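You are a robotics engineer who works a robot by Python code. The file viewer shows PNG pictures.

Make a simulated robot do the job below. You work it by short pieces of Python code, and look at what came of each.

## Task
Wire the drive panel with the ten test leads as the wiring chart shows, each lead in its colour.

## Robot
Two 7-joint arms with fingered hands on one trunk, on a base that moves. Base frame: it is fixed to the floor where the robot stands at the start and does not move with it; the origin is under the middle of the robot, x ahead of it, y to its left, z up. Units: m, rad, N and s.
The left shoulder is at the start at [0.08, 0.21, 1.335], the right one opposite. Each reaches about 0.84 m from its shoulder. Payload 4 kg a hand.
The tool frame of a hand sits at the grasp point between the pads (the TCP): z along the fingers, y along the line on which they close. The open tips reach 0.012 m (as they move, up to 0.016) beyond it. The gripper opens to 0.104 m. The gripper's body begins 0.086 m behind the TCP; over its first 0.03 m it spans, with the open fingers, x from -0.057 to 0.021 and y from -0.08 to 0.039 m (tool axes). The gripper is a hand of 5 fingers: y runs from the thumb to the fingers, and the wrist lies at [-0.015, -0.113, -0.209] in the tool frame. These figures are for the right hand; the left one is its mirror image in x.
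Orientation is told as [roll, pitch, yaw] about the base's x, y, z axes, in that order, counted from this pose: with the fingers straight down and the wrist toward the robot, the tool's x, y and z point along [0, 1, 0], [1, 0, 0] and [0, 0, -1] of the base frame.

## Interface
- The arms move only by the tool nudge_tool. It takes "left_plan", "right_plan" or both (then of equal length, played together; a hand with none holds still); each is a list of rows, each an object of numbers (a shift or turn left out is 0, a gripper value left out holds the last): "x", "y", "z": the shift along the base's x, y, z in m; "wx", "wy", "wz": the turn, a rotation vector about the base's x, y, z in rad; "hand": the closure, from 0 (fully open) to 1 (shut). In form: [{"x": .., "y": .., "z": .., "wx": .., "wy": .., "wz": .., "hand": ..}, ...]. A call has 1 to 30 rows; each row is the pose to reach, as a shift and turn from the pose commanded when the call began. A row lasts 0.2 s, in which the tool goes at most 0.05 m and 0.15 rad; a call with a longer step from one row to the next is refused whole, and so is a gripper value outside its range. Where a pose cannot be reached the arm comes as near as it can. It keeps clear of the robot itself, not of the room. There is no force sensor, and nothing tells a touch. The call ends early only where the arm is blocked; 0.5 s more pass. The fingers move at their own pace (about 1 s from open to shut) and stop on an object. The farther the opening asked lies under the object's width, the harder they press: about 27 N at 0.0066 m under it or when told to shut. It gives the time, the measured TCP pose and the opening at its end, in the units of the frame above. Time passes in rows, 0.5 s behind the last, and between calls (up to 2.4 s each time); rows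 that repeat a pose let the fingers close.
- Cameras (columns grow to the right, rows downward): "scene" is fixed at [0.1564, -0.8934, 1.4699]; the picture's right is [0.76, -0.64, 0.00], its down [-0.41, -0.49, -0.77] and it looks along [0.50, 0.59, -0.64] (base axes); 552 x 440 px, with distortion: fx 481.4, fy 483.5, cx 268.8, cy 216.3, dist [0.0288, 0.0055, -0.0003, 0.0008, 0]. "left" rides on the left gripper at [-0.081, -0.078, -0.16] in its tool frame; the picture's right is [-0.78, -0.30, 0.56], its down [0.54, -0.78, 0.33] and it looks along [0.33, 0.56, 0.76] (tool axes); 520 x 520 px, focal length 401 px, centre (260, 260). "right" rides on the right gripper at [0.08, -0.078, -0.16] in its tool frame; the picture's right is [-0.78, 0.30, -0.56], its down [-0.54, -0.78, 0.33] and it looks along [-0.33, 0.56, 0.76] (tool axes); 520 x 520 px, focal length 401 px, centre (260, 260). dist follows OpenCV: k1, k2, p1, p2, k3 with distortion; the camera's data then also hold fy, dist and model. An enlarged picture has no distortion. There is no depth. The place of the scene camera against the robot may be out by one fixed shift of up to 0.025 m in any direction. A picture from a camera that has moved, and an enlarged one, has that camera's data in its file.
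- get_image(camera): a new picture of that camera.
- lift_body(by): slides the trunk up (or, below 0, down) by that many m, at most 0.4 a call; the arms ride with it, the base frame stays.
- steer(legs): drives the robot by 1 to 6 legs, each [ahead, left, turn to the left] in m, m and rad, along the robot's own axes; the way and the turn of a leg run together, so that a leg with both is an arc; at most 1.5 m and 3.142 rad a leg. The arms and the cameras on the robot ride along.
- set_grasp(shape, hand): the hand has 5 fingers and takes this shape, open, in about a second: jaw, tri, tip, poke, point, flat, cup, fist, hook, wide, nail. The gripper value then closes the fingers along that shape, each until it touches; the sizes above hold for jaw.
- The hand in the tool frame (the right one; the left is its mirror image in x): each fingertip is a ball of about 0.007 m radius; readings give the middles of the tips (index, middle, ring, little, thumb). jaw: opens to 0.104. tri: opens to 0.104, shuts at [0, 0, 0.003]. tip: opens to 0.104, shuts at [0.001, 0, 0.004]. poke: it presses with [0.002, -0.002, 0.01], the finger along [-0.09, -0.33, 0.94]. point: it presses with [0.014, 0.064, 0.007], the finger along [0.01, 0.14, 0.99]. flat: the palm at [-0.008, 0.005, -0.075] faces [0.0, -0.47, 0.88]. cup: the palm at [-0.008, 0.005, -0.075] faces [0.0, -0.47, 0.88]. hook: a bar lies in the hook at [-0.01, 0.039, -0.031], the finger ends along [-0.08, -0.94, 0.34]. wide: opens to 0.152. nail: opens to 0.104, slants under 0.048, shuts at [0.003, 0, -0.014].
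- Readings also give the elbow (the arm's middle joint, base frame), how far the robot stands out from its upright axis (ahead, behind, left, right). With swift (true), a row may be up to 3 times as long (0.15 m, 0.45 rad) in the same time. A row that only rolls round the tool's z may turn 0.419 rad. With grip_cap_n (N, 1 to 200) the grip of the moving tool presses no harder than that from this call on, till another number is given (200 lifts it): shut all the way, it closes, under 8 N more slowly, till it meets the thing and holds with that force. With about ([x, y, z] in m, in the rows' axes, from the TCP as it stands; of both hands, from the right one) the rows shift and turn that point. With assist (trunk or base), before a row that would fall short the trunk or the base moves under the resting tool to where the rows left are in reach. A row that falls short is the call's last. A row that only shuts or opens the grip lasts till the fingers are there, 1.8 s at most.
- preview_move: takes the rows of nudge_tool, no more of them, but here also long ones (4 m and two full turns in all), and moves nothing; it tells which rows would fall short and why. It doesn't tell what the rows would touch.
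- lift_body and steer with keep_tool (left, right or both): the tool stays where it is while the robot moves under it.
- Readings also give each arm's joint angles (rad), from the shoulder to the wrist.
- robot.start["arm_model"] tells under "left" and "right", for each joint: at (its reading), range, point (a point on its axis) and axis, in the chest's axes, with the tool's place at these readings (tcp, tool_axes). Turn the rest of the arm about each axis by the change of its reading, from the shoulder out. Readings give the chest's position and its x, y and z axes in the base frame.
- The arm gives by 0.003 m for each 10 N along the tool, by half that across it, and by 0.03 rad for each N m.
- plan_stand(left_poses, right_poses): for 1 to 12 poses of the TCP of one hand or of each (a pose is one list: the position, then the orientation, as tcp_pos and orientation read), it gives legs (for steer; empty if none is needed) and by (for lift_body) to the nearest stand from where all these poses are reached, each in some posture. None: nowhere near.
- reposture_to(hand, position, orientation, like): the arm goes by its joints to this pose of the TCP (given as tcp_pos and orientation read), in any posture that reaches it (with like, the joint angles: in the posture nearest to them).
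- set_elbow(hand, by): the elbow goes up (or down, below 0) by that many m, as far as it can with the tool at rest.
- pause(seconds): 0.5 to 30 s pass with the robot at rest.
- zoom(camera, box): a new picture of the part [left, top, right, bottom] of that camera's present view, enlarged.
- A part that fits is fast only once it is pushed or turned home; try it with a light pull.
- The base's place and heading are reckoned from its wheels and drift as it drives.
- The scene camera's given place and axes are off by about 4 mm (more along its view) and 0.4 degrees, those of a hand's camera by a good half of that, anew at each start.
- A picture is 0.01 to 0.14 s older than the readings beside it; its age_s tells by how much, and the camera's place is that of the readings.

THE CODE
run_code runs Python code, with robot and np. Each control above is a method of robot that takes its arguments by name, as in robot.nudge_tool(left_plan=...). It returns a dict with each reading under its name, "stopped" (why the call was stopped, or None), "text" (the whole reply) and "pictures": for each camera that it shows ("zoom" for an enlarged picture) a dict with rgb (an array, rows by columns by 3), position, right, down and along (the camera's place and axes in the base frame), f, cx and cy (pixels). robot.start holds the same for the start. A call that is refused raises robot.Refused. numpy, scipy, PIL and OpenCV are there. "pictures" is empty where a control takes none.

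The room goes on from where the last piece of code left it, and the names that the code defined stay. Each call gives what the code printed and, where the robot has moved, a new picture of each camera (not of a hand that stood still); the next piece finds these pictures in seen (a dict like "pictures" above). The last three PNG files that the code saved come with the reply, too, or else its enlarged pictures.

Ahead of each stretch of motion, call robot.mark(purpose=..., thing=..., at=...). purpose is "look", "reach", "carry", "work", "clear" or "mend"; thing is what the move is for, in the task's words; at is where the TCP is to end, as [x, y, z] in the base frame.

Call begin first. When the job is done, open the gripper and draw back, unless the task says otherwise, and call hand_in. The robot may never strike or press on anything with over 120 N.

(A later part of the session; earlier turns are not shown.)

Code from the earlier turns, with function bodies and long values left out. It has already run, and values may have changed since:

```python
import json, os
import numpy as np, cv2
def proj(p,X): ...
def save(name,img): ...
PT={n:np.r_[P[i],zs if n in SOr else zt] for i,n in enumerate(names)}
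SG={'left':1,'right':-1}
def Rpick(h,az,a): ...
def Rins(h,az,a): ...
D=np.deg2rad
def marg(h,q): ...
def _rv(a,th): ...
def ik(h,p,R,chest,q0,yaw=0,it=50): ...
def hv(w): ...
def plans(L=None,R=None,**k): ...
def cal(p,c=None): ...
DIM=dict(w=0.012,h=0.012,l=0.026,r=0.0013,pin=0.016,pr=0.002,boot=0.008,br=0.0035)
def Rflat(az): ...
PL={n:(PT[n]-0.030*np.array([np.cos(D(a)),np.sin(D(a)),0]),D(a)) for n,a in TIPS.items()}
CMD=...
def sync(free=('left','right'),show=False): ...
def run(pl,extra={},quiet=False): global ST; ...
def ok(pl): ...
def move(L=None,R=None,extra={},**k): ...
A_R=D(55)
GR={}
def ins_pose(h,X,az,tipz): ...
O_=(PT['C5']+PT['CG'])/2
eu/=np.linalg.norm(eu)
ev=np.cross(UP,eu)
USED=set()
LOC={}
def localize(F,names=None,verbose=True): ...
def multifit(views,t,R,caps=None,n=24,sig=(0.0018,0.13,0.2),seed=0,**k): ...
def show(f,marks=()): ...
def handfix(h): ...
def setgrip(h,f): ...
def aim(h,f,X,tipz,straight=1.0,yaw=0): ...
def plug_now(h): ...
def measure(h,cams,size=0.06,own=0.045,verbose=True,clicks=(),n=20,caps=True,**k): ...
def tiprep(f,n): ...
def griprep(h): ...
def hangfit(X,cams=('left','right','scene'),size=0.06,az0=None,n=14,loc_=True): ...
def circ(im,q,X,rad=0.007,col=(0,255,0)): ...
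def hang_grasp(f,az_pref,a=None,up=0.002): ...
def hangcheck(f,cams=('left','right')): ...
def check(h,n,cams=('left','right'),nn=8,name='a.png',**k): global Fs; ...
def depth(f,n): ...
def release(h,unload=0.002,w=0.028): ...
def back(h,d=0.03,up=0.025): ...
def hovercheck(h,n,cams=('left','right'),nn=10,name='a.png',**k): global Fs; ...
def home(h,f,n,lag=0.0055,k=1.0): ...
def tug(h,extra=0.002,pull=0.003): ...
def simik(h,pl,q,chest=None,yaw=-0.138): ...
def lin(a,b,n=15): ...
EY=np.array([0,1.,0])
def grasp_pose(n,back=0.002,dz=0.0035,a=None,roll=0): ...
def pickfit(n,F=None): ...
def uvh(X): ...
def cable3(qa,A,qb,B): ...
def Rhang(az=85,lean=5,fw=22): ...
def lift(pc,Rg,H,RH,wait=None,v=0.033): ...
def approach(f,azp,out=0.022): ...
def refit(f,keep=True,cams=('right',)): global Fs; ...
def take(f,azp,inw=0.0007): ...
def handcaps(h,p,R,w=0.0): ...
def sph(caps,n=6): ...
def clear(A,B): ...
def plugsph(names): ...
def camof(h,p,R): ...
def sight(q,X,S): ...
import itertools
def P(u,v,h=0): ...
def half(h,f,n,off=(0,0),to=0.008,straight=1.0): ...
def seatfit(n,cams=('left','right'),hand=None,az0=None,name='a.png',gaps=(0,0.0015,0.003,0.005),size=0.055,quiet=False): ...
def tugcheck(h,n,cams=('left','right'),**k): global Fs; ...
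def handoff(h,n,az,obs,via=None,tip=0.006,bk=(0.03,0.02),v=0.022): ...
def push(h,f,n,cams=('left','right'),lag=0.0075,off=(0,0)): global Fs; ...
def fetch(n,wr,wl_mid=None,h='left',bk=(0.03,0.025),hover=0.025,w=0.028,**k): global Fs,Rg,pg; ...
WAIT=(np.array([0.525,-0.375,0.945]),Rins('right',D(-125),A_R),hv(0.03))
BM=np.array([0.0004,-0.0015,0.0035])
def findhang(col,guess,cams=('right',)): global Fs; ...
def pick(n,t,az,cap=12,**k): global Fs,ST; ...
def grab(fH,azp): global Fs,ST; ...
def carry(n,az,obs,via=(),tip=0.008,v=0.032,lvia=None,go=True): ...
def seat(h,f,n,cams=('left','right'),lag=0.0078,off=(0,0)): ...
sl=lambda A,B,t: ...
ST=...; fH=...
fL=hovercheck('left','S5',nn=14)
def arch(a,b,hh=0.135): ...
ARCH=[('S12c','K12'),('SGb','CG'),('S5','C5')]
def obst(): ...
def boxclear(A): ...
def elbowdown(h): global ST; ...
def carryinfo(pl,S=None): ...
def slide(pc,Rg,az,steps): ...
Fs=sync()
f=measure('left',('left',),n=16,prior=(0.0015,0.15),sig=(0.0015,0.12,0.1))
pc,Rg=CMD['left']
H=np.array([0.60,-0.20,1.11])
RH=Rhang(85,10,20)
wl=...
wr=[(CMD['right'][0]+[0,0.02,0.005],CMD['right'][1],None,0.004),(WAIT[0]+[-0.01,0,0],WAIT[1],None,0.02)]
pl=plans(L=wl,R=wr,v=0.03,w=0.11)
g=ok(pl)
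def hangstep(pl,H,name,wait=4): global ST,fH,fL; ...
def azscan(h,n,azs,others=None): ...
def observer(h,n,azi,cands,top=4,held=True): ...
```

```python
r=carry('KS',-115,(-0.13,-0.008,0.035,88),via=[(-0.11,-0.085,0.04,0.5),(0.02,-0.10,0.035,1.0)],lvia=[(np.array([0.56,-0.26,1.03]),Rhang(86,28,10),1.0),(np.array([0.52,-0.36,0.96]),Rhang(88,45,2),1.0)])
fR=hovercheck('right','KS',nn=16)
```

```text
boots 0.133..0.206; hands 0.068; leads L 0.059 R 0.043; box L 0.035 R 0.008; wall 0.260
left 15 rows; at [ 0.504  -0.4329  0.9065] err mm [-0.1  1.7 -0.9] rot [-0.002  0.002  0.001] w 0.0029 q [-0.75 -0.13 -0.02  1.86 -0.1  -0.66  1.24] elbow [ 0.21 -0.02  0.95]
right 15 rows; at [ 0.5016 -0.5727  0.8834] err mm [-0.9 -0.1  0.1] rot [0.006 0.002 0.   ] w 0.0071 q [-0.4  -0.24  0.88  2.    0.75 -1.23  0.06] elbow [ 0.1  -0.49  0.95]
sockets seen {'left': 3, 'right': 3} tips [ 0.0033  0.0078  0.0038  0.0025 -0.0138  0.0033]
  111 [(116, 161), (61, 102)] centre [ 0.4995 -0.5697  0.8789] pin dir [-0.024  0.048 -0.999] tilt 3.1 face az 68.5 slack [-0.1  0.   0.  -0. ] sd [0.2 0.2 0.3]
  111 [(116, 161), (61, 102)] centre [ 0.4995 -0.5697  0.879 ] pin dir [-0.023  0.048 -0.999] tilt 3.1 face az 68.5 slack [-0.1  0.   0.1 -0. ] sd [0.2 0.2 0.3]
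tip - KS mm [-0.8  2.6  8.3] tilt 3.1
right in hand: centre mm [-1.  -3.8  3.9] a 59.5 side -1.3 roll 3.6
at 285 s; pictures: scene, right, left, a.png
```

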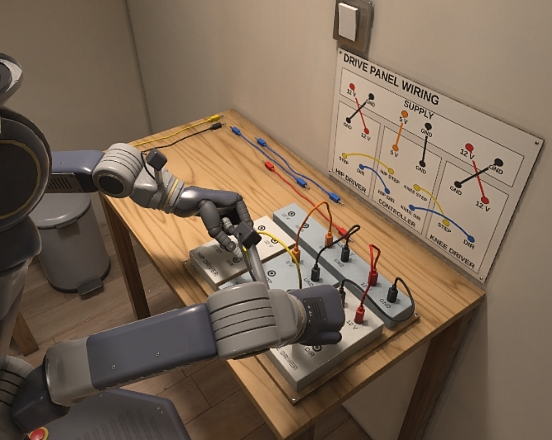

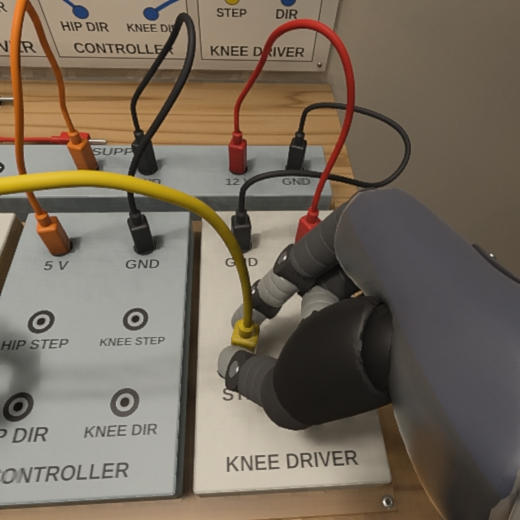

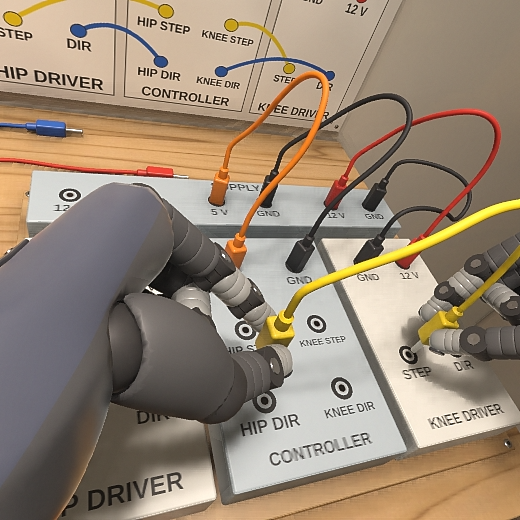

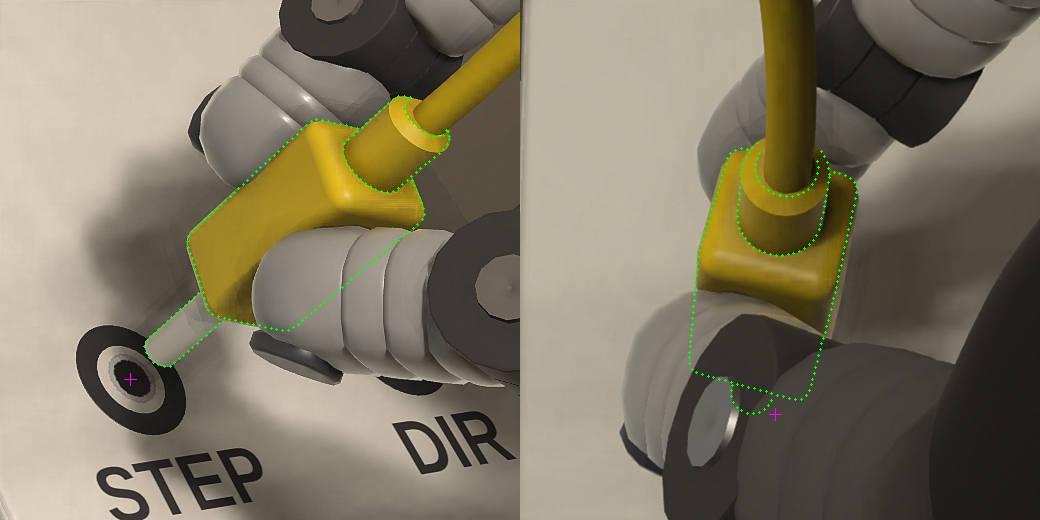

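```python
if seat('right',fR,'KS'):
    fL=measure('left',('left','scene'),n=10); setgrip('left',fL); griprep('left')
    azscan('left','CKS',(100,110,120))
    ob=observer('left','CKS',108,itertools.product((0.09,0.11,0.13),(-0.08,-0.06,-0.04),(0.03,0.05),(-125,-115,-100)),held=False,top=6)
```

```text
right 5 rows; at [ 0.5029 -0.573   0.8686] err mm [0.5 0.7 1.5] rot [ 0.002 -0.    -0.001] w 0.0074 q [-0.39 -0.3   0.82  1.98  0.74 -1.1   0.04] elbow [ 0.09 -0.5   0.96]
hand - cmd mm [0.8 0.3 1.6] tips [ 0.0033  0.0078  0.0038  0.0034 -0.0137  0.0026]
  85 [(90, 151), (59, 102)] centre [ 0.5002 -0.5703  0.8663] pin dir [-0.035  0.002 -0.999] tilt 2.0 face az 65.7 slack [-0. -0.  0.  0.] sd [0.2 0.3 0.3]
  84 [(84, 150), (63, 104)] centre [ 0.5003 -0.5705  0.8664] pin dir [-0.03  -0.014 -0.999] tilt 1.9 face az 63.3 slack [-0.1 -0.   0.1  0. ] sd [0.2 0.3 0.3]
tip - KS mm [-0.4  0.8 -4.3] tilt 2.0
right in hand: centre mm [ 0.2 -4.1  2.7] a 58.8 side -3.2 roll 0.8
side mm [-0.4 -0.5 -0. ] down mm 18.1
right 7 rows; at [ 0.5034 -0.5746  0.8568] err mm [ 1.4 -0.4  7.8] rot [ 0.002 -0.012 -0.002] w 0.0049 q [-0.38 -0.32  0.8   1.94  0.77 -1.04  0.01] elbow [ 0.08 -0.5   0.96]
hand - cmd mm [ 1.1 -0.3  7.1] tips [ 0.001   0.007   0.0048  0.0047 -0.0149  0.0033]
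KS gap mm [(np.float64(1.1), 66), (np.float64(1.1), 65), (np.float64(1.1), 63)] [(72, 146), (59, 103)] slack [-0.4 -0.2  0.  -0.2]
right 4 rows; at [ 0.5025 -0.5744  0.8592] err mm [-0.4  0.   0.1] rot [0.001 0.003 0.001] w 0.0047 q [-0.41 -0.32  0.82  1.96  0.75 -1.06  0.04] elbow [ 0.08 -0.5   0.96]
hand - cmd mm [-0.3  0.3 -1.2] tips [ 0.0021  0.0081  0.005   0.0014 -0.0133  0.0022]
KS gap mm [(np.float64(1.2), 61), (np.float64(1.1), 60), (np.float64(1.1), 40)] [(69, 150), (59, 101)] slack [0.2 0.2 0.4 0.1]
KS SEATED
  28 [(81, 116), (14, 151)] centre [ 0.5017 -0.4398  0.9045] pin dir [ 0.009 -0.037 -0.999] tilt 2.2 face az 85.5 slack [-0.   0.   0.1  0. ] sd [0.4 0.3 0.5]
  24 [(78, 118), (13, 151)] centre [ 0.5015 -0.4395  0.9051] pin dir [ 0.019 -0.043 -0.999] tilt 2.7 face az 86.1 slack [-0.  -0.  -0.2  0.2] sd [0.4 0.3 0.5]
left in hand: centre mm [-2.  -2.5  5.8] a 39.1 side -0.6 roll 2.9
  left CKS az 100 plugs 11 mm, arches 12, panel 1 mm, reach 0.000/1.02
  left CKS az 110 plugs 19 mm, arches 17, panel 1 mm, reach 0.000/0.83
  left CKS az 120 plugs 25 mm, arches 24, panel 1 mm, reach 0.000/0.64
  8.4 (0.13, -0.04, 0.03, -100) [7. 3. 0.] 55 0.117 0.057 51
  8.2 (0.13, -0.06, 0.03, -100) [ 7.  3. -0.] 71 0.121 0.059 49
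  8.1 (0.13, -0.08, 0.03, -100) [ 8.  3. -0.] 85 0.125 0.066 47
  7.9 (0.13, -0.04, 0.05, -100) [6. 3. 0.] 68 0.122 0.063 53
  7.7 (0.13, -0.06, 0.05, -100) [ 6.  3. -0.] 82 0.124 0.065 52
  7.5 (0.13, -0.08, 0.05, -100) [ 7.  2. -1.] 95 0.128 0.072 50
at 290 s; pictures: scene, right, a.png
```

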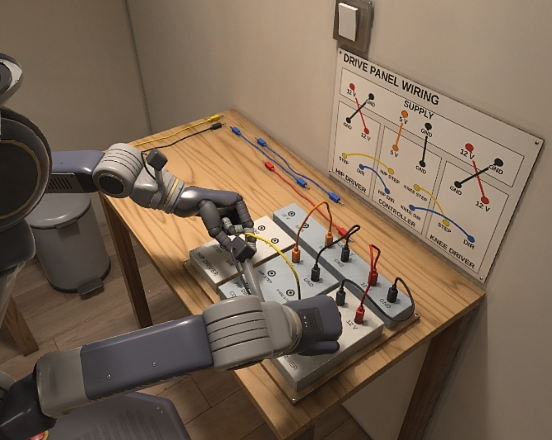

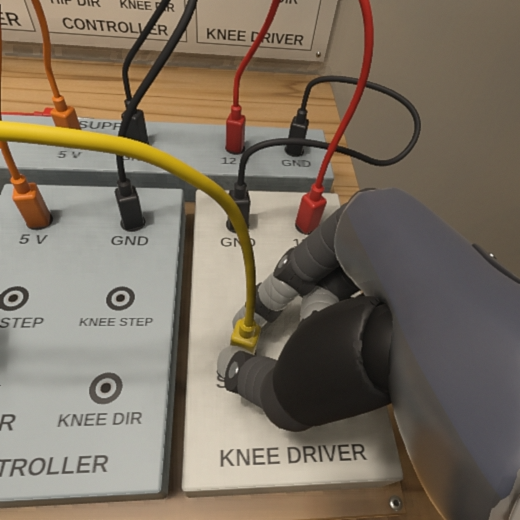

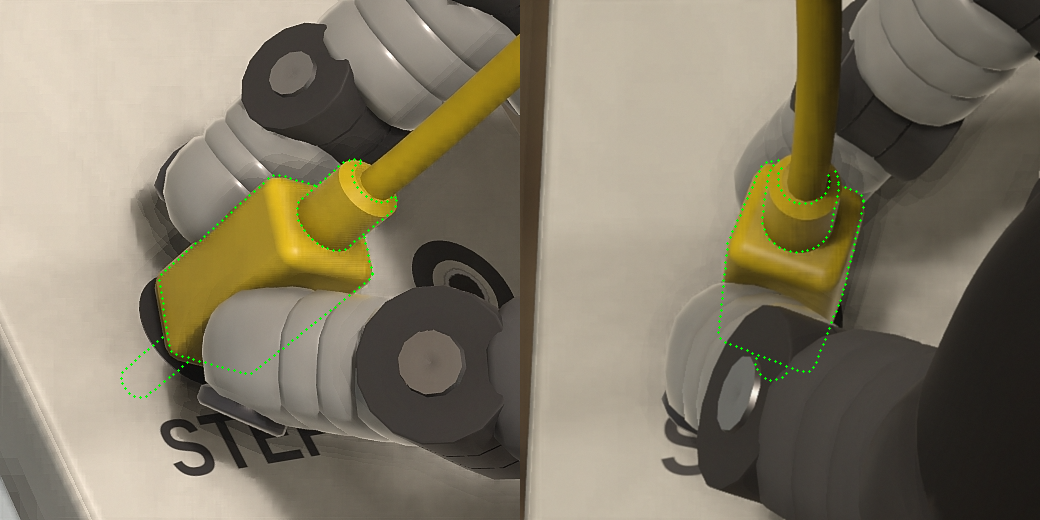

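```python
def home(h,f,n,lag=0.0055,k=1.0):
    ph,Rh_=handfix(h); p0,R0_=CMD[h]; e=(PT[n]-f['t'])*[1,1,0]*k
    rem=f['t'][2]-DIM['l']/2-PT[n][2]; D_=rem+lag-(ph[2]-p0[2]); N=max(2,int(np.ceil(D_/0.003)))
    G=GR[h][1]; a=np.arctan2(G[2,0],SG[h]*G[0,0]); da=max(0,D(44)-a)   # stand the hand up a little if its curled fingers would touch the panel
    print('side mm',np.round(e*1000,1),'down mm %.1f'%(D_*1000),'raise %.0f'%np.rad2deg(da)); out=[]
    for i in range(N):
        s=min(1,2*(i+1)/N); R=R0_@_rv(np.array([0,1.,0]),SG[h]*da*(i+1)/N)
        out.append((p0+e*s+[0,0,-D_*(i+1)/N]+(R0_-R)@BM,R,1.0))
    return run({h:out})
Rt=Rins('left',D(90),D(40))@_rv(np.array([0,1.,0]),D(5)); print('check',np.rad2deg(np.arcsin(-Rt[2,2])))
r=handoff('left','CKS',103,(0.13,-0.06,0.035,-105),bk=(0.03,0.02),v=0.018)
fL=hovercheck('left','CKS',nn=14)
```

```text
check 45.0
boots 0.000..0.000; hands 0.100; leads L 0.019 R 0.030; box L 0.006 R 0.031; wall 0.274
left 7 rows; at [ 0.5376 -0.5022  0.8787] err mm [-0.1  1.3 -0.1] rot [ 0.001  0.001 -0.003] w 0.0029 q [-0.85  0.16 -0.16  1.53 -0.66 -0.84  1.92] elbow [ 0.27 -0.09  0.95]
right 7 rows; at [ 0.4673 -0.6342  0.9079] err mm [0.8 0.3 1. ] rot [0.003 0.001 0.004] w 0.0283 q [-0.18  0.26  1.29  1.85  0.65 -1.9  -0.54] elbow [ 0.26 -0.46  0.96]
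sockets seen {'left': 5, 'right': 2} tips [-0.0009  0.0089  0.0049 -0.0006 -0.0128  0.0032]
  108 [(66, 112), (108, 154)] centre [ 0.5373 -0.51    0.8759] pin dir [ 0.005 -0.038 -0.999] tilt 2.2 face az 102.4 slack [-0.1  0.   0.1 -0. ] sd [0.2 0.2 0.3]
  106 [(67, 112), (106, 153)] centre [ 0.5373 -0.51    0.8759] pin dir [ 0.006 -0.037 -0.999] tilt 2.2 face az 101.6 slack [-0.1  0.   0.1 -0. ] sd [0.2 0.2 0.3]
tip - CKS mm [ 0.9 -1.4  5.3] tilt 2.2
left in hand: centre mm [-1.9 -2.2  6.7] a 41.4 side -0.8 roll 0.6
at 294 s; pictures: scene, right, left, a.png
```

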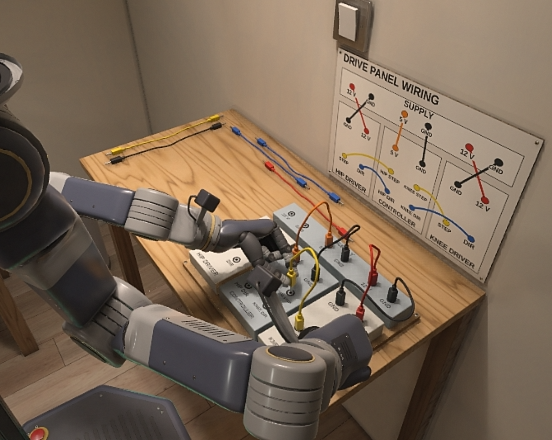

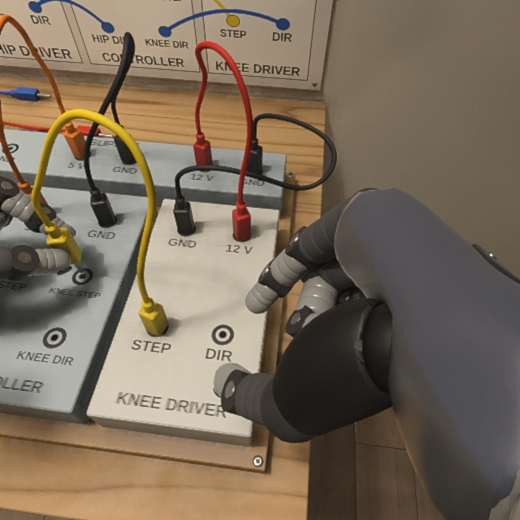

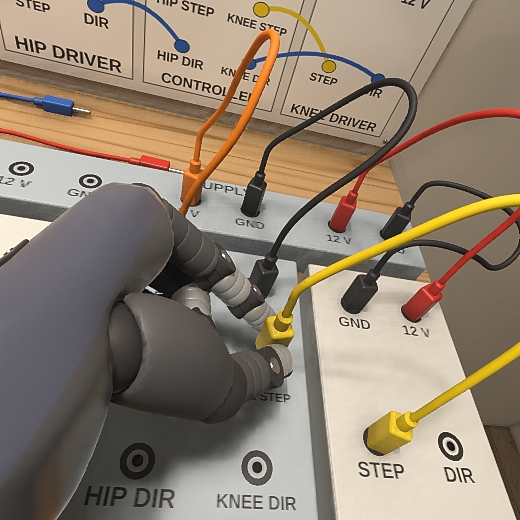

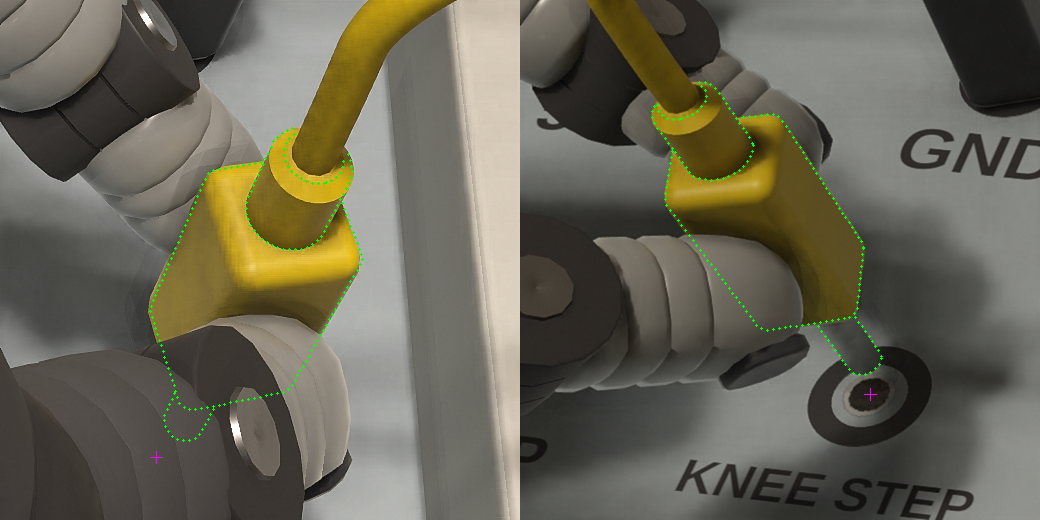

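```python
seat('left',fL,'CKS')
```

```text
left 5 rows; at [ 0.5369 -0.5037  0.8677] err mm [-0.2 -0.6  1.8] rot [-0.002 -0.003 -0.003] w 0.005 q [-0.85  0.17 -0.17  1.5  -0.67 -0.86  1.92] elbow [ 0.27 -0.09  0.95]
hand - cmd mm [ 0.1 -0.5  1.8] tips [-0.0009  0.009   0.0055 -0.0014 -0.0126  0.0042]
  91 [(68, 118), (90, 148)] centre [ 0.537  -0.5101  0.8655] pin dir [-0.018  0.002 -1.   ] tilt 1.0 face az 100.4 slack [-0.1 -0.   0.1  0. ] sd [0.3 0.2 0.3]
  86 [(63, 117), (89, 149)] centre [ 0.537  -0.5101  0.8655] pin dir [-0.02   0.002 -1.   ] tilt 1.1 face az 100.4 slack [-0.1 -0.   0.1  0. ] sd [0.3 0.2 0.3]
tip - CKS mm [-0.1 -0.3 -5.1] tilt 1.0
left in hand: centre mm [-2.5 -1.7  6.1] a 40.9 side -1.9 roll 2.6
side mm [-0.3  0.3 -0. ] down mm 17.1 raise 3
left 6 rows; at [ 0.5369 -0.503   0.8563] err mm [ 0.1 -0.   7.4] rot [-0.009 -0.004  0.001] w 0.0034 q [-0.86  0.19 -0.17  1.46 -0.67 -0.89  1.91] elbow [ 0.27 -0.1   0.95]
hand - cmd mm [-0.2 -0.1  6.6] tips [-0.0027  0.0099  0.0052 -0.0016 -0.0105  0.0026]
CKS gap mm [(np.float64(0.9), 83), (np.float64(0.9), 82), (np.float64(0.9), 82)] [(71, 108), (80, 146)] slack [ 0.1 -0.1  0.5 -0.1]
left 4 rows; at [ 0.5385 -0.5037  0.8582] err mm [ 1.8 -0.6 -0.3] rot [ 0.001 -0.002  0.001] w 0.0027 q [-0.86  0.19 -0.18  1.47 -0.66 -0.91  1.89] elbow [ 0.27 -0.1   0.94]
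hand - cmd mm [ 0.3 -0.4 -0.7] tips [-0.0013  0.0093  0.0049 -0.0002 -0.0117  0.0028]
CKS gap mm [(np.float64(0.8), 87), (np.float64(0.8), 86), (np.float64(0.9), 85)] [(73, 107), (78, 145)] slack [-0.1 -0.   0.2 -0.1]
CKS SEATED
at 298 s; pictures: scene, left, a.png
```

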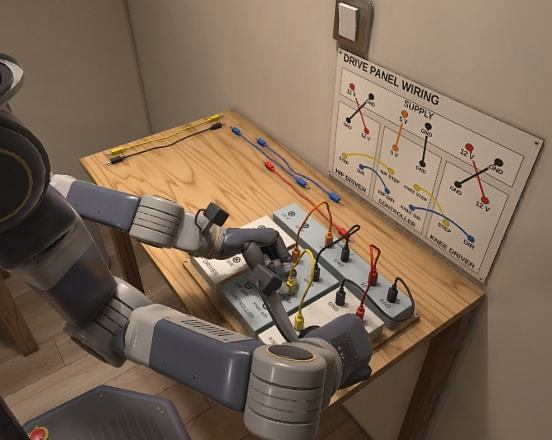

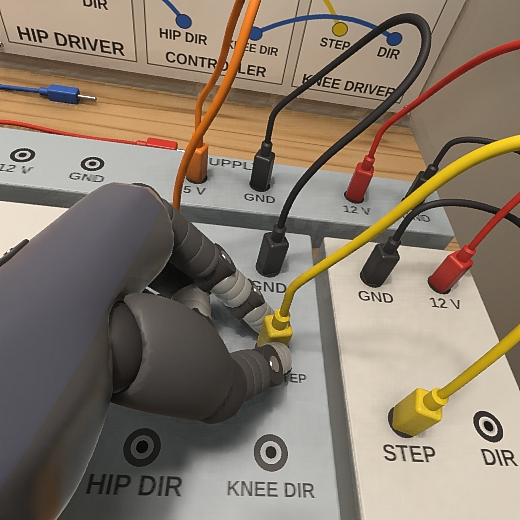

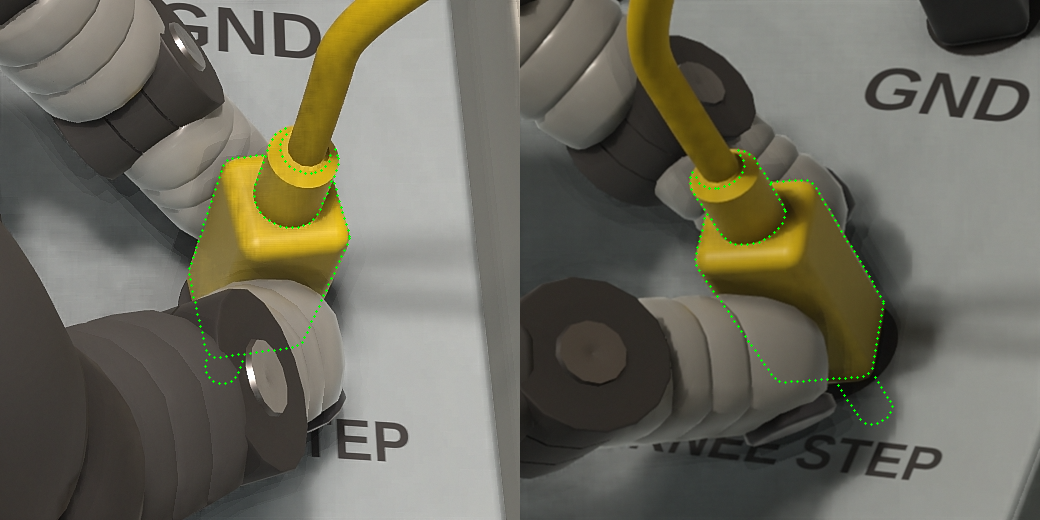

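```python
ARCH.append(('CKS','KS'))
WAIT=(np.array([0.52,-0.375,0.945]),Rins('right',D(-125),A_R),hv(0.03))
t,az=fetch('blue1_L',[(np.array([0.45,-0.63,0.97]),CMD['right'][1],None,0.012),(np.array([0.455,-0.53,1.01]),sl(CMD['right'][1],WAIT[1],0.5),None,0.02),(np.array([0.48,-0.41,0.985]),WAIT[1],None,0.02),WAIT],
  [(np.array([0.56,-0.33,0.95]),Rpick('left',D(95),D(-25)),None),(np.array([0.72,-0.10,0.94]),Rpick('left',D(86),D(20)),None),(PL['blue1_L'][0]+[-0.015,-0.012,0.075],Rpick('left',PL['blue1_L'][1],D(47)),None)],dz=0.0033,w=0.026,bk=(0.035,0.02))
```

```text
boots 0.000..0.000; hands 0.129; leads L 0.028 R 0.044; box L 0.026 R 0.090; wall 0.023
PREVIEW ["right hand would fall short: row 15, 16, 17, 18, 19, 20 (row 15: the arm would meet the robot's body; short by 0.005 m and 0.0 rad; another posture of the arm reaches the last pose; with assist the robot looks for a place from which the rows are in reach)"]
Traceback (most recent call last):
  File "code113", line 4, in <module>
    t,az=fetch('blue1_L',[(np.array([0.45,-0.63,0.97]),CMD['right'][1],None,0.012),(np.array([0.455,-0.53,1.01]),sl(CMD['right'][1],WAIT[1],0.5),None,0.02),(np.array([0.48,-0.41,0.985]),WAIT[1],None,0.02),WAIT],
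         ~~~~~^^^^^^^^^^^^^^^^^^^^^^^^^^^^^^^^^^^^^^^^^^^^^^^^^^^^^^^^^^^^^^^^^^^^^^^^^^^^^^^^^^^^^^^^^^^^^^^^^^^^^^^^^^^^^^^^^^^^^^^^^^^^^^^^^^^^^^^^^^^^^^^^^^^^^^^^^^^^^^^^^^^^^^^^^^^^^^^^^^^^^^^^^^^^^^^^^^^^^
  File "code86", line 11, in fetch
    if not ok(pl): raise RuntimeError('reach')
                   ^^^^^^^^^^^^^^^^^^^^^^^^^^^
RuntimeError: reach
at 300 s; pictures: scene, left
```

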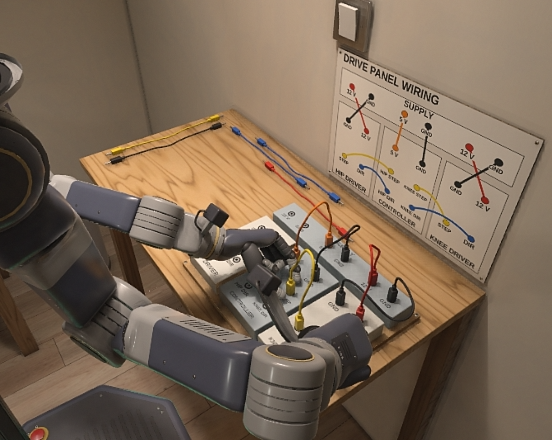

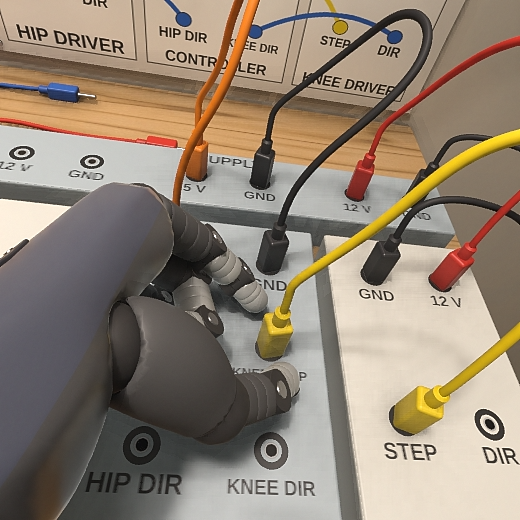

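```python
pg,Rg=grasp_pose('blue1_L',dz=0.0033)
wl=[back('left',0.035,0.02),(np.array([0.56,-0.33,0.95]),Rpick('left',D(95),D(-25)),None),(np.array([0.72,-0.10,0.94]),Rpick('left',D(86),D(20)),None),(PL['blue1_L'][0]+[-0.015,-0.012,0.075],Rpick('left',PL['blue1_L'][1],D(47)),None),(pg+[0,0,0.025],Rg,hv(0.026),0.025)]
Rc=CMD['right'][1]
for x1,z1 in ((0.48,1.01),(0.50,1.02),(0.52,1.02)):
    wr=[(np.array([0.48,-0.635,0.985]),_rv(EY,-D(5))@Rc,None,0.014),(np.array([x1,-0.54,z1]),sl(Rc,WAIT[1],0.4),None,0.02),(np.array([0.515,-0.42,0.995]),WAIT[1],None,0.02),(np.array([0.53,-0.375,0.945]),WAIT[1],None,0.02)]
    pl=plans(L=wl,R=wr,v=0.042,w=0.13); carryinfo(pl); g=ok(pl); print(x1,z1,g,len(pl['left']))
    qs,pt=simik('right',pl['right'],ST['right_joint angles']); print(np.round(qs[-1],2),np.round(pt[3],2),np.round(qs[:,5].min(),2))
    if g: break
```

```text
boots 0.000..0.000; hands 0.129; leads L 0.025 R 0.026; box L 0.023 R 0.093; wall 0.023
0.48 1.01 True 24
[-2.04  0.79  2.03  2.23 -0.28 -0.99  0.3 ] [ 0.1  -0.28  1.04] -2.1
at 300 s; pictures: scene
```

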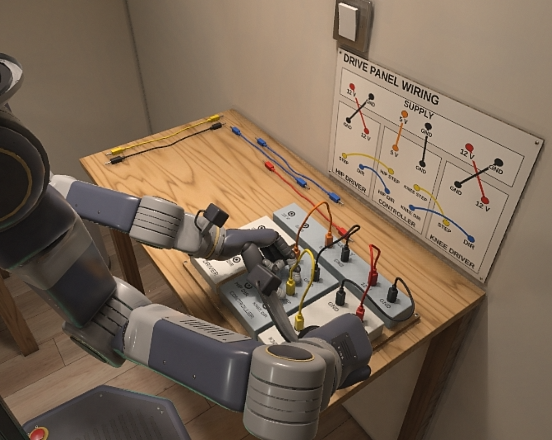

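```python
robot.mark(purpose='mend',thing='right elbow',at=list(CMD['right'][0]))
elbowdown('right'); Fs=sync()
Rc=CMD['right'][1]
wr=[(np.array([0.48,-0.635,0.985]),_rv(EY,-D(5))@Rc,None,0.014),(np.array([0.485,-0.54,1.01]),sl(Rc,WAIT[1],0.5),None,0.02),(np.array([0.515,-0.42,0.995]),WAIT[1],None,0.02),(np.array([0.525,-0.375,0.945]),WAIT[1],None,0.02)]
pl=plans(L=wl,R=wr,v=0.042,w=0.13); carryinfo(pl); g=ok(pl); print(g)
qs,pt=simik('right',pl['right'],ST['right_joint angles']); print(np.round(qs[::4],2),np.round(pt[3],2),np.round(qs[:,5].min(),2))
```

```text
elbow [0.2388, -0.4702, 0.9479] [-0.061, 0.188, 1.119, 1.848, 0.723, -1.855, -0.478]
boots 0.000..0.000; hands 0.129; leads L 0.025 R 0.024; box L 0.023 R 0.093; wall 0.023
True
[[-0.07  0.19  1.12  1.85  0.72 -1.85 -0.47]
 [ 0.01  0.34  1.09  1.93  0.69 -2.   -0.42]
 [-0.06  0.35  1.09  2.06  0.67 -2.02 -0.27]
 [-0.52  0.01  1.09  2.36  0.64 -1.71  0.27]
 [-0.77 -0.19  0.73  2.43  0.23 -1.43  0.8 ]
 [-0.94 -0.18  0.48  2.34 -0.17 -1.36  1.15]] [ 0.13 -0.54  0.96] -2.05
at 301 s; pictures: scene
```

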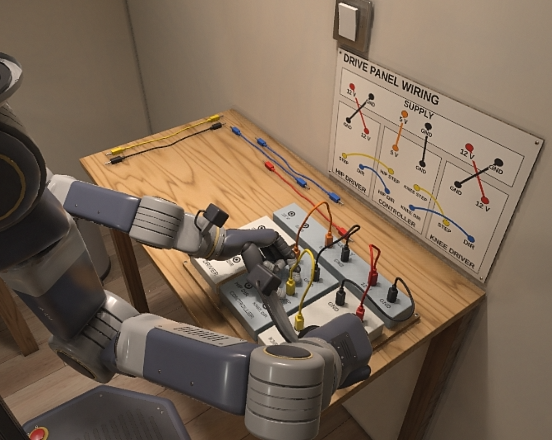

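```python
wr=[(np.array([0.485,-0.635,0.98]),_rv(EY,-D(10))@sl(Rc,WAIT[1],0.5),None,0.014),(np.array([0.495,-0.54,1.01]),_rv(EY,-D(8))@WAIT[1],None,0.02),(np.array([0.52,-0.42,0.995]),WAIT[1],None,0.02),(np.array([0.525,-0.375,0.945]),WAIT[1],None,0.02)]
pl=plans(L=wl,R=wr,v=0.042,w=0.13); carryinfo(pl); g=ok(pl)
qs,pt=simik('right',pl['right'],ST['right_joint angles']); print(np.round(qs[-1],2),np.round(pt[3],2),np.round(qs[:,5].min(),2))
if g:
    robot.mark(purpose='reach',thing='blue test lead, left plug',at=list(pg)); run(pl); Fs=sync(); t,az=pickfit('blue1_L')
```

```text
boots 0.000..0.000; hands 0.129; leads L 0.027 R 0.020; box L 0.024 R 0.093; wall 0.023
[-0.79 -0.21  0.23  2.24 -0.27 -1.24  1.25] [ 0.12 -0.53  0.96] -1.84
left 23 rows; at [0.8209 0.0179 0.8348] err mm [-0.2 -0.9 -0.4] rot [-0.003  0.001 -0.001] w 0.0253 q [ 0.01  0.57  0.03  0.94 -0.93 -0.89  0.06] elbow [ 0.39 -0.09  0.98]
right 23 rows; at [ 0.5256 -0.3743  0.9443] err mm [ 0.6  0.7 -0.7] rot [-0.002  0.001  0.001] w 0.0283 q [-0.74 -0.21  0.18  2.25 -0.27 -1.24  1.24] elbow [ 0.12 -0.53  0.96]
blue1_L seen at [0.8218 0.0279 0.805 ] az 86.0 vs map mm [1.7 4.  0. ] az 84.1
at 307 s; pictures: scene, right, left, a.png
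```

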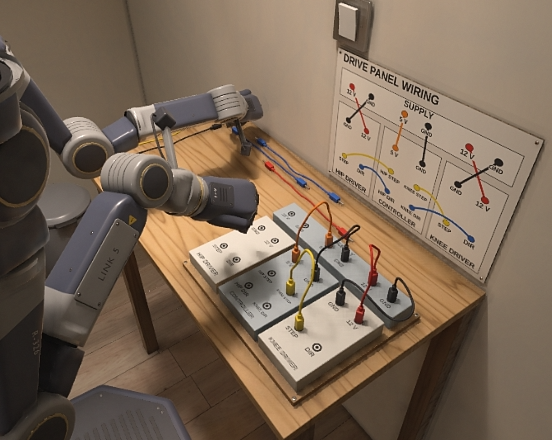

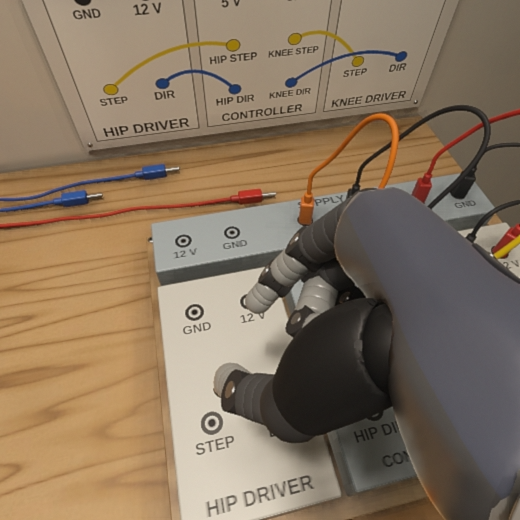

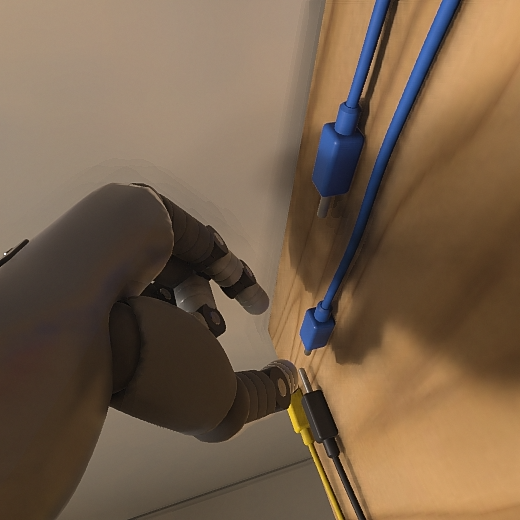

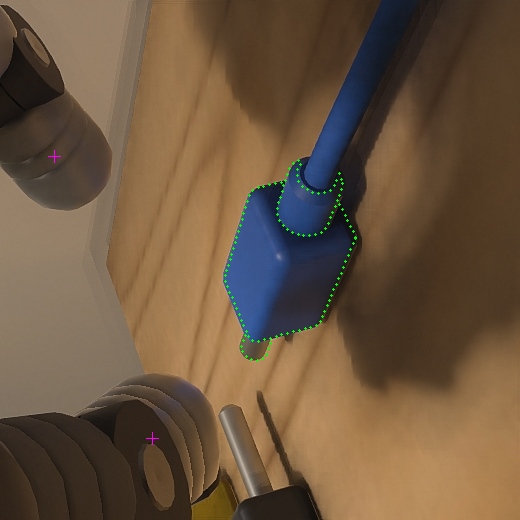

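```python
def onray(t,n):
    o=cal(Fs['left'])['position']; d=(t-o)/np.linalg.norm(t-o); s=0.75*((PL[n][0]-t)[:2]@d[:2])/(d[:2]@d[:2]); t2=t+s*d; print('on ray',t2); return t2
t=onray(t,'blue1_L')
pc,Rg=pick('blue1_L',t,az,dz=0.003)
H=np.array([0.60,-0.20,1.11]); RH=Rhang(85,10,20)
wl=[(pc+[-0.003,-0.006,0.025],Rg,1.0,0.02),(np.array([0.785,-0.10,0.96]),sl(Rg,RH,0.5),1.0),(np.array([0.75,-0.17,1.08]),sl(Rg,RH,0.9),1.0,0.028),(np.array([0.68,-0.19,1.11]),RH,1.0,0.022),(H,RH,1.0,0.018)]
pl=plans(L=wl,v=0.033,w=0.11); carryinfo(pl); g=ok(pl); print(g,len(pl['left']))
if g: hangstep(pl,H,'blue test lead',5)
```

```text
on ray [0.8202 0.025  0.8061]
left 4 rows; at [0.8214 0.021  0.8105] err mm [-0.1  0.7 -0.7] rot [ 0.004  0.005 -0.   ] w 0.0068 q [ 0.01  0.6   0.02  0.82 -1.   -0.87  0.19] elbow [ 0.4  -0.09  0.98]
[-0.0008  0.0082  0.0041 -0.0006 -0.0134  0.0034]
  39 [(67, 107)] centre [0.8188 0.025  0.8064] pin dir [0.069 0.998 0.007] tilt 90.4 face az -51.0 slack [0. 0.] sd [0.6 0.8 0.4]
  39 [(67, 107)] centre [0.8188 0.025  0.8064] pin dir [0.069 0.998 0.007] tilt 90.4 face az -50.8 slack [0. 0.] sd [0.6 0.8 0.4]
left in hand: centre mm [-1.  -2.4  6.6] a 49.7 side -0.1 roll 0.2
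boots 0.000..0.000; hands 0.113; leads L 0.229 R 0.062; box L 0.156 R 0.092; wall 0.031
True 23
left 23 rows; at [ 0.5998 -0.1999  1.1095] err mm [-0.2  0.1 -0.5] rot [-0.002 -0.     0.004] w 0.0061 q [-0.4   0.5   0.18  2.35 -0.19 -1.84  0.12] elbow [ 0.36 -0.13  0.97]
[(np.float64(5.7), [0.583, -0.271, 0.893], 60), (np.float64(5.1), [0.572, -0.278, 0.913], 45)]
  77 [(119, 156)] centre [ 0.5764 -0.2754  0.9045] pin dir [ 0.031 -0.011 -0.999] tilt 1.9 face az 57.4 slack [ 0. -0.] sd [0.7 0.5 1.3]
  77 [(118, 156)] centre [ 0.5764 -0.2754  0.9045] pin dir [ 0.03  -0.011 -0.999] tilt 1.9 face az 57.4 slack [ 0. -0.] sd [0.7 0.5 1.3]
hanging: centre [ 0.5764 -0.2754  0.9045] pin dir [ 0.031 -0.011 -0.999] tilt 1.9 face az 57.4 [(119, 156)]
  72 [(75, 108), (55, 122)] centre [ 0.5985 -0.2035  1.1044] pin dir [ 0.299  0.533 -0.791] tilt 37.7 face az 97.4 slack [-0.   0.   0.2  0. ] sd [0.5 0.3 0.5]
  71 [(74, 108), (56, 122)] centre [ 0.5985 -0.2035  1.1044] pin dir [ 0.299  0.533 -0.792] tilt 37.7 face az 97.3 slack [-0.   0.   0.2  0. ] sd [0.5 0.3 0.5]
left in hand: centre mm [-2.7 -3.   4.6] a 47.8 side -2.0 roll 0.3
at 319 s; pictures: scene, left, c.png, b.png, a.png
```

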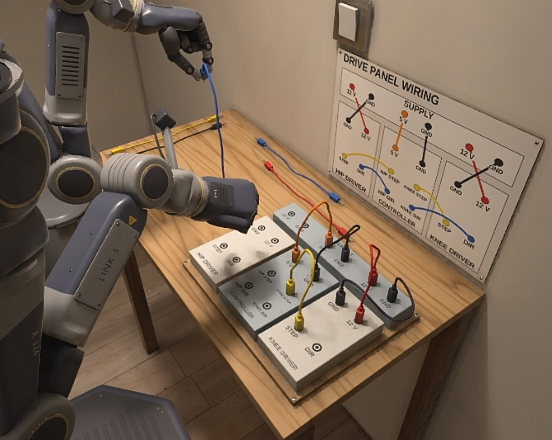

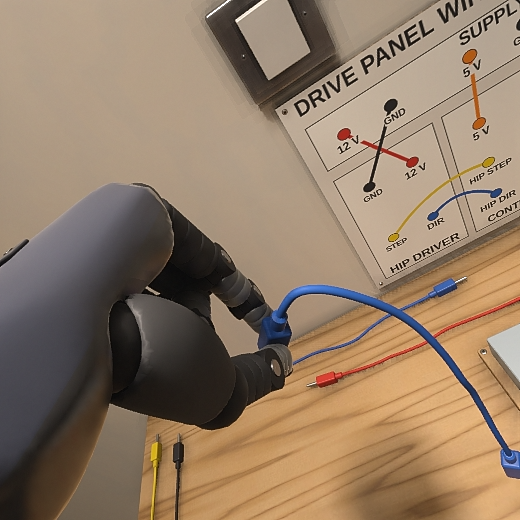

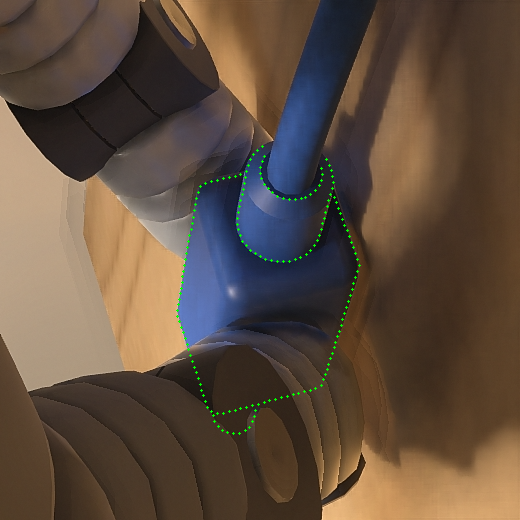

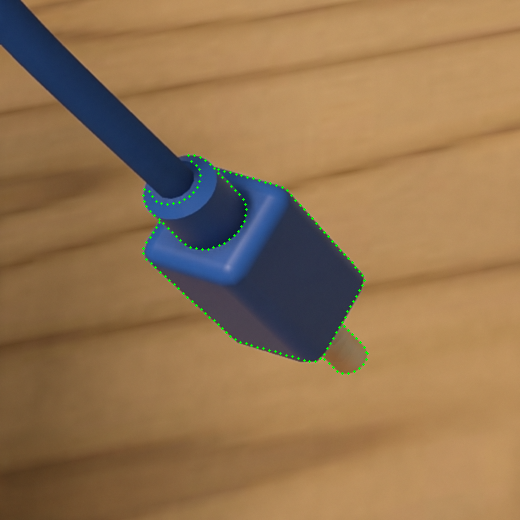

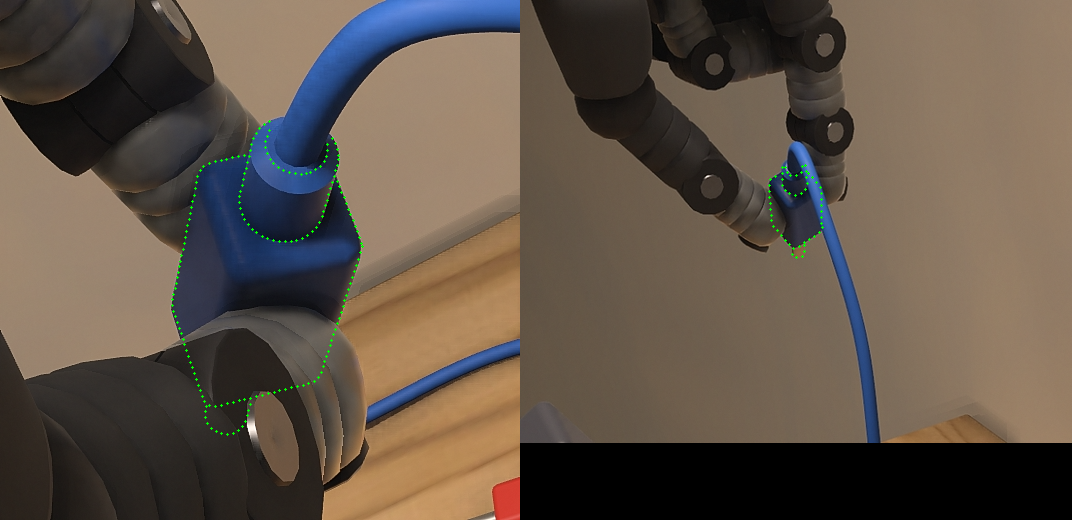

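```python
import inspect
Fs=sync()
save('a.png',np.concatenate([Fs['left']['rgb'],Fs['right']['rgb']],1)); save('b.png',Fs['scene']['rgb'])
```

```text
at 319 s; pictures: a.png, b.png
```

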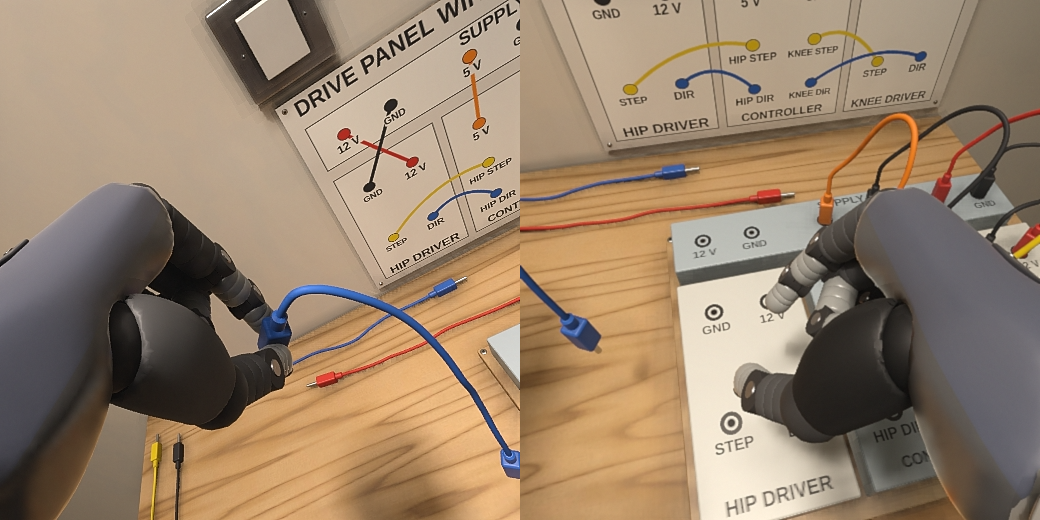

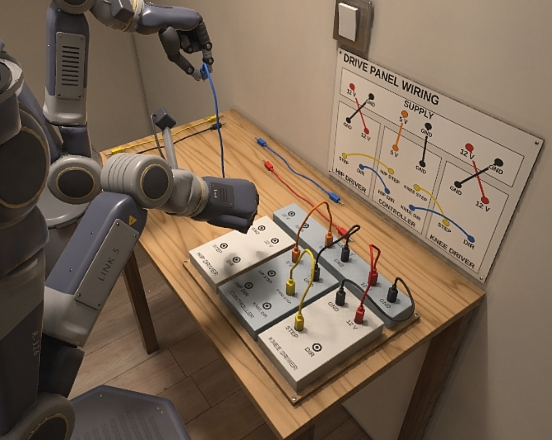

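```python
fR=grab(fH,-130)
azscan('right','KD',[-90,-100,-110,-120,-130,-140,-60,-30])
import itertools
o=observer('right','KD',-110,itertools.product([-0.17,-0.15,-0.13,-0.11],[-0.09,-0.06,-0.04,-0.008,0.02],[0.035,0.06,0.09],[70,88,105,120]),top=6)
```

```text
grasp az -123 [ 0.5764 -0.2767  0.909 ]
right 5 rows; at [ 0.5641 -0.2959  0.9133] err mm [-0.4 -0.7  1.3] rot [-0. -0. -0.] w 0.029 q [-0.82 -0.02  0.06  1.96 -0.46 -1.17  1.4 ] elbow [ 0.17 -0.5   0.94]
  149 [(99, 133), (122, 155)] centre [ 0.5758 -0.2752  0.9048] pin dir [ 0.031 -0.008 -1.   ] tilt 1.8 face az 56.6 slack [-0.1  0.1  0.4 -0.4] sd [0.3 0.2 0.6]
  148 [(99, 133), (122, 155)] centre [ 0.5759 -0.2752  0.9048] pin dir [ 0.03  -0.008 -1.   ] tilt 1.8 face az 56.6 slack [-0.1  0.1  0.4 -0.4] sd [0.3 0.2 0.6]
plug - ball mid mm: outward 21.9 along pinch -0.4 up -5.0
right 5 rows; at [ 0.5755 -0.2763  0.9092] err mm [-1.  -0.2 -0. ] rot [-0.001  0.003  0.003] w 0.009 q [-0.83  0.04  0.04  1.89 -0.49 -1.18  1.44] elbow [ 0.19 -0.49  0.95]
[ 0.001   0.0095  0.0047  0.0006 -0.0128  0.0028]
  42 [(68, 104)] centre [ 0.5744 -0.2743  0.9044] pin dir [ 0.022 -0.006 -1.   ] tilt 1.3 face az 57.8 slack [ 0. -0.] sd [0.8 0.4 0.9]
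  41 [(67, 104)] centre [ 0.5744 -0.2743  0.9044] pin dir [ 0.023 -0.006 -1.   ] tilt 1.3 face az 57.8 slack [ 0. -0.] sd [0.8 0.4 0.9]
right in hand: centre mm [-2.4 -2.7  4. ] a 55.0 side -0.5 roll 1.2
  right KD az -90 plugs 31 mm, arches 33, panel 6 mm, reach 0.000/0.55
  right KD az -100 plugs 29 mm, arches 37, panel 6 mm, reach 0.000/0.66
  right KD az -110 plugs 26 mm, arches 35, panel 6 mm, reach 0.000/0.77
  right KD az -120 plugs 23 mm, arches 32, panel 6 mm, reach 0.000/0.71
  right KD az -130 plugs 20 mm, arches 30, panel 6 mm, reach 0.000/0.63
  right KD az -140 plugs 18 mm, arches 26, panel 6 mm, reach 0.000/0.57
  right KD az -60 plugs 20 mm, arches 17, panel 6 mm, reach 0.000/0.13
  right KD az -30 plugs 0 mm, arches -7, panel 6 mm, reach 0.131/0.02
  9.5 (-0.17, 0.02, 0.06, 70) [6. 7. 2.] 40 0.163 0.026 47
  9.5 (-0.17, -0.008, 0.035, 70) [11.  7.  2.] 53 0.153 0.043 43
  9.4 (-0.17, 0.02, 0.09, 70) [8. 6. 2.] 60 0.174 0.034 50
  9.3 (-0.17, -0.008, 0.06, 70) [11.  6.  2.] 70 0.158 0.047 46
  9.3 (-0.15, -0.008, 0.035, 70) [11.  6.  2.] 72 0.133 0.034 45
  9.3 (-0.17, -0.04, 0.035, 70) [12.  7.  2.] 88 0.153 0.066 42
at 324 s; pictures: scene, right, b.png, a.png
```

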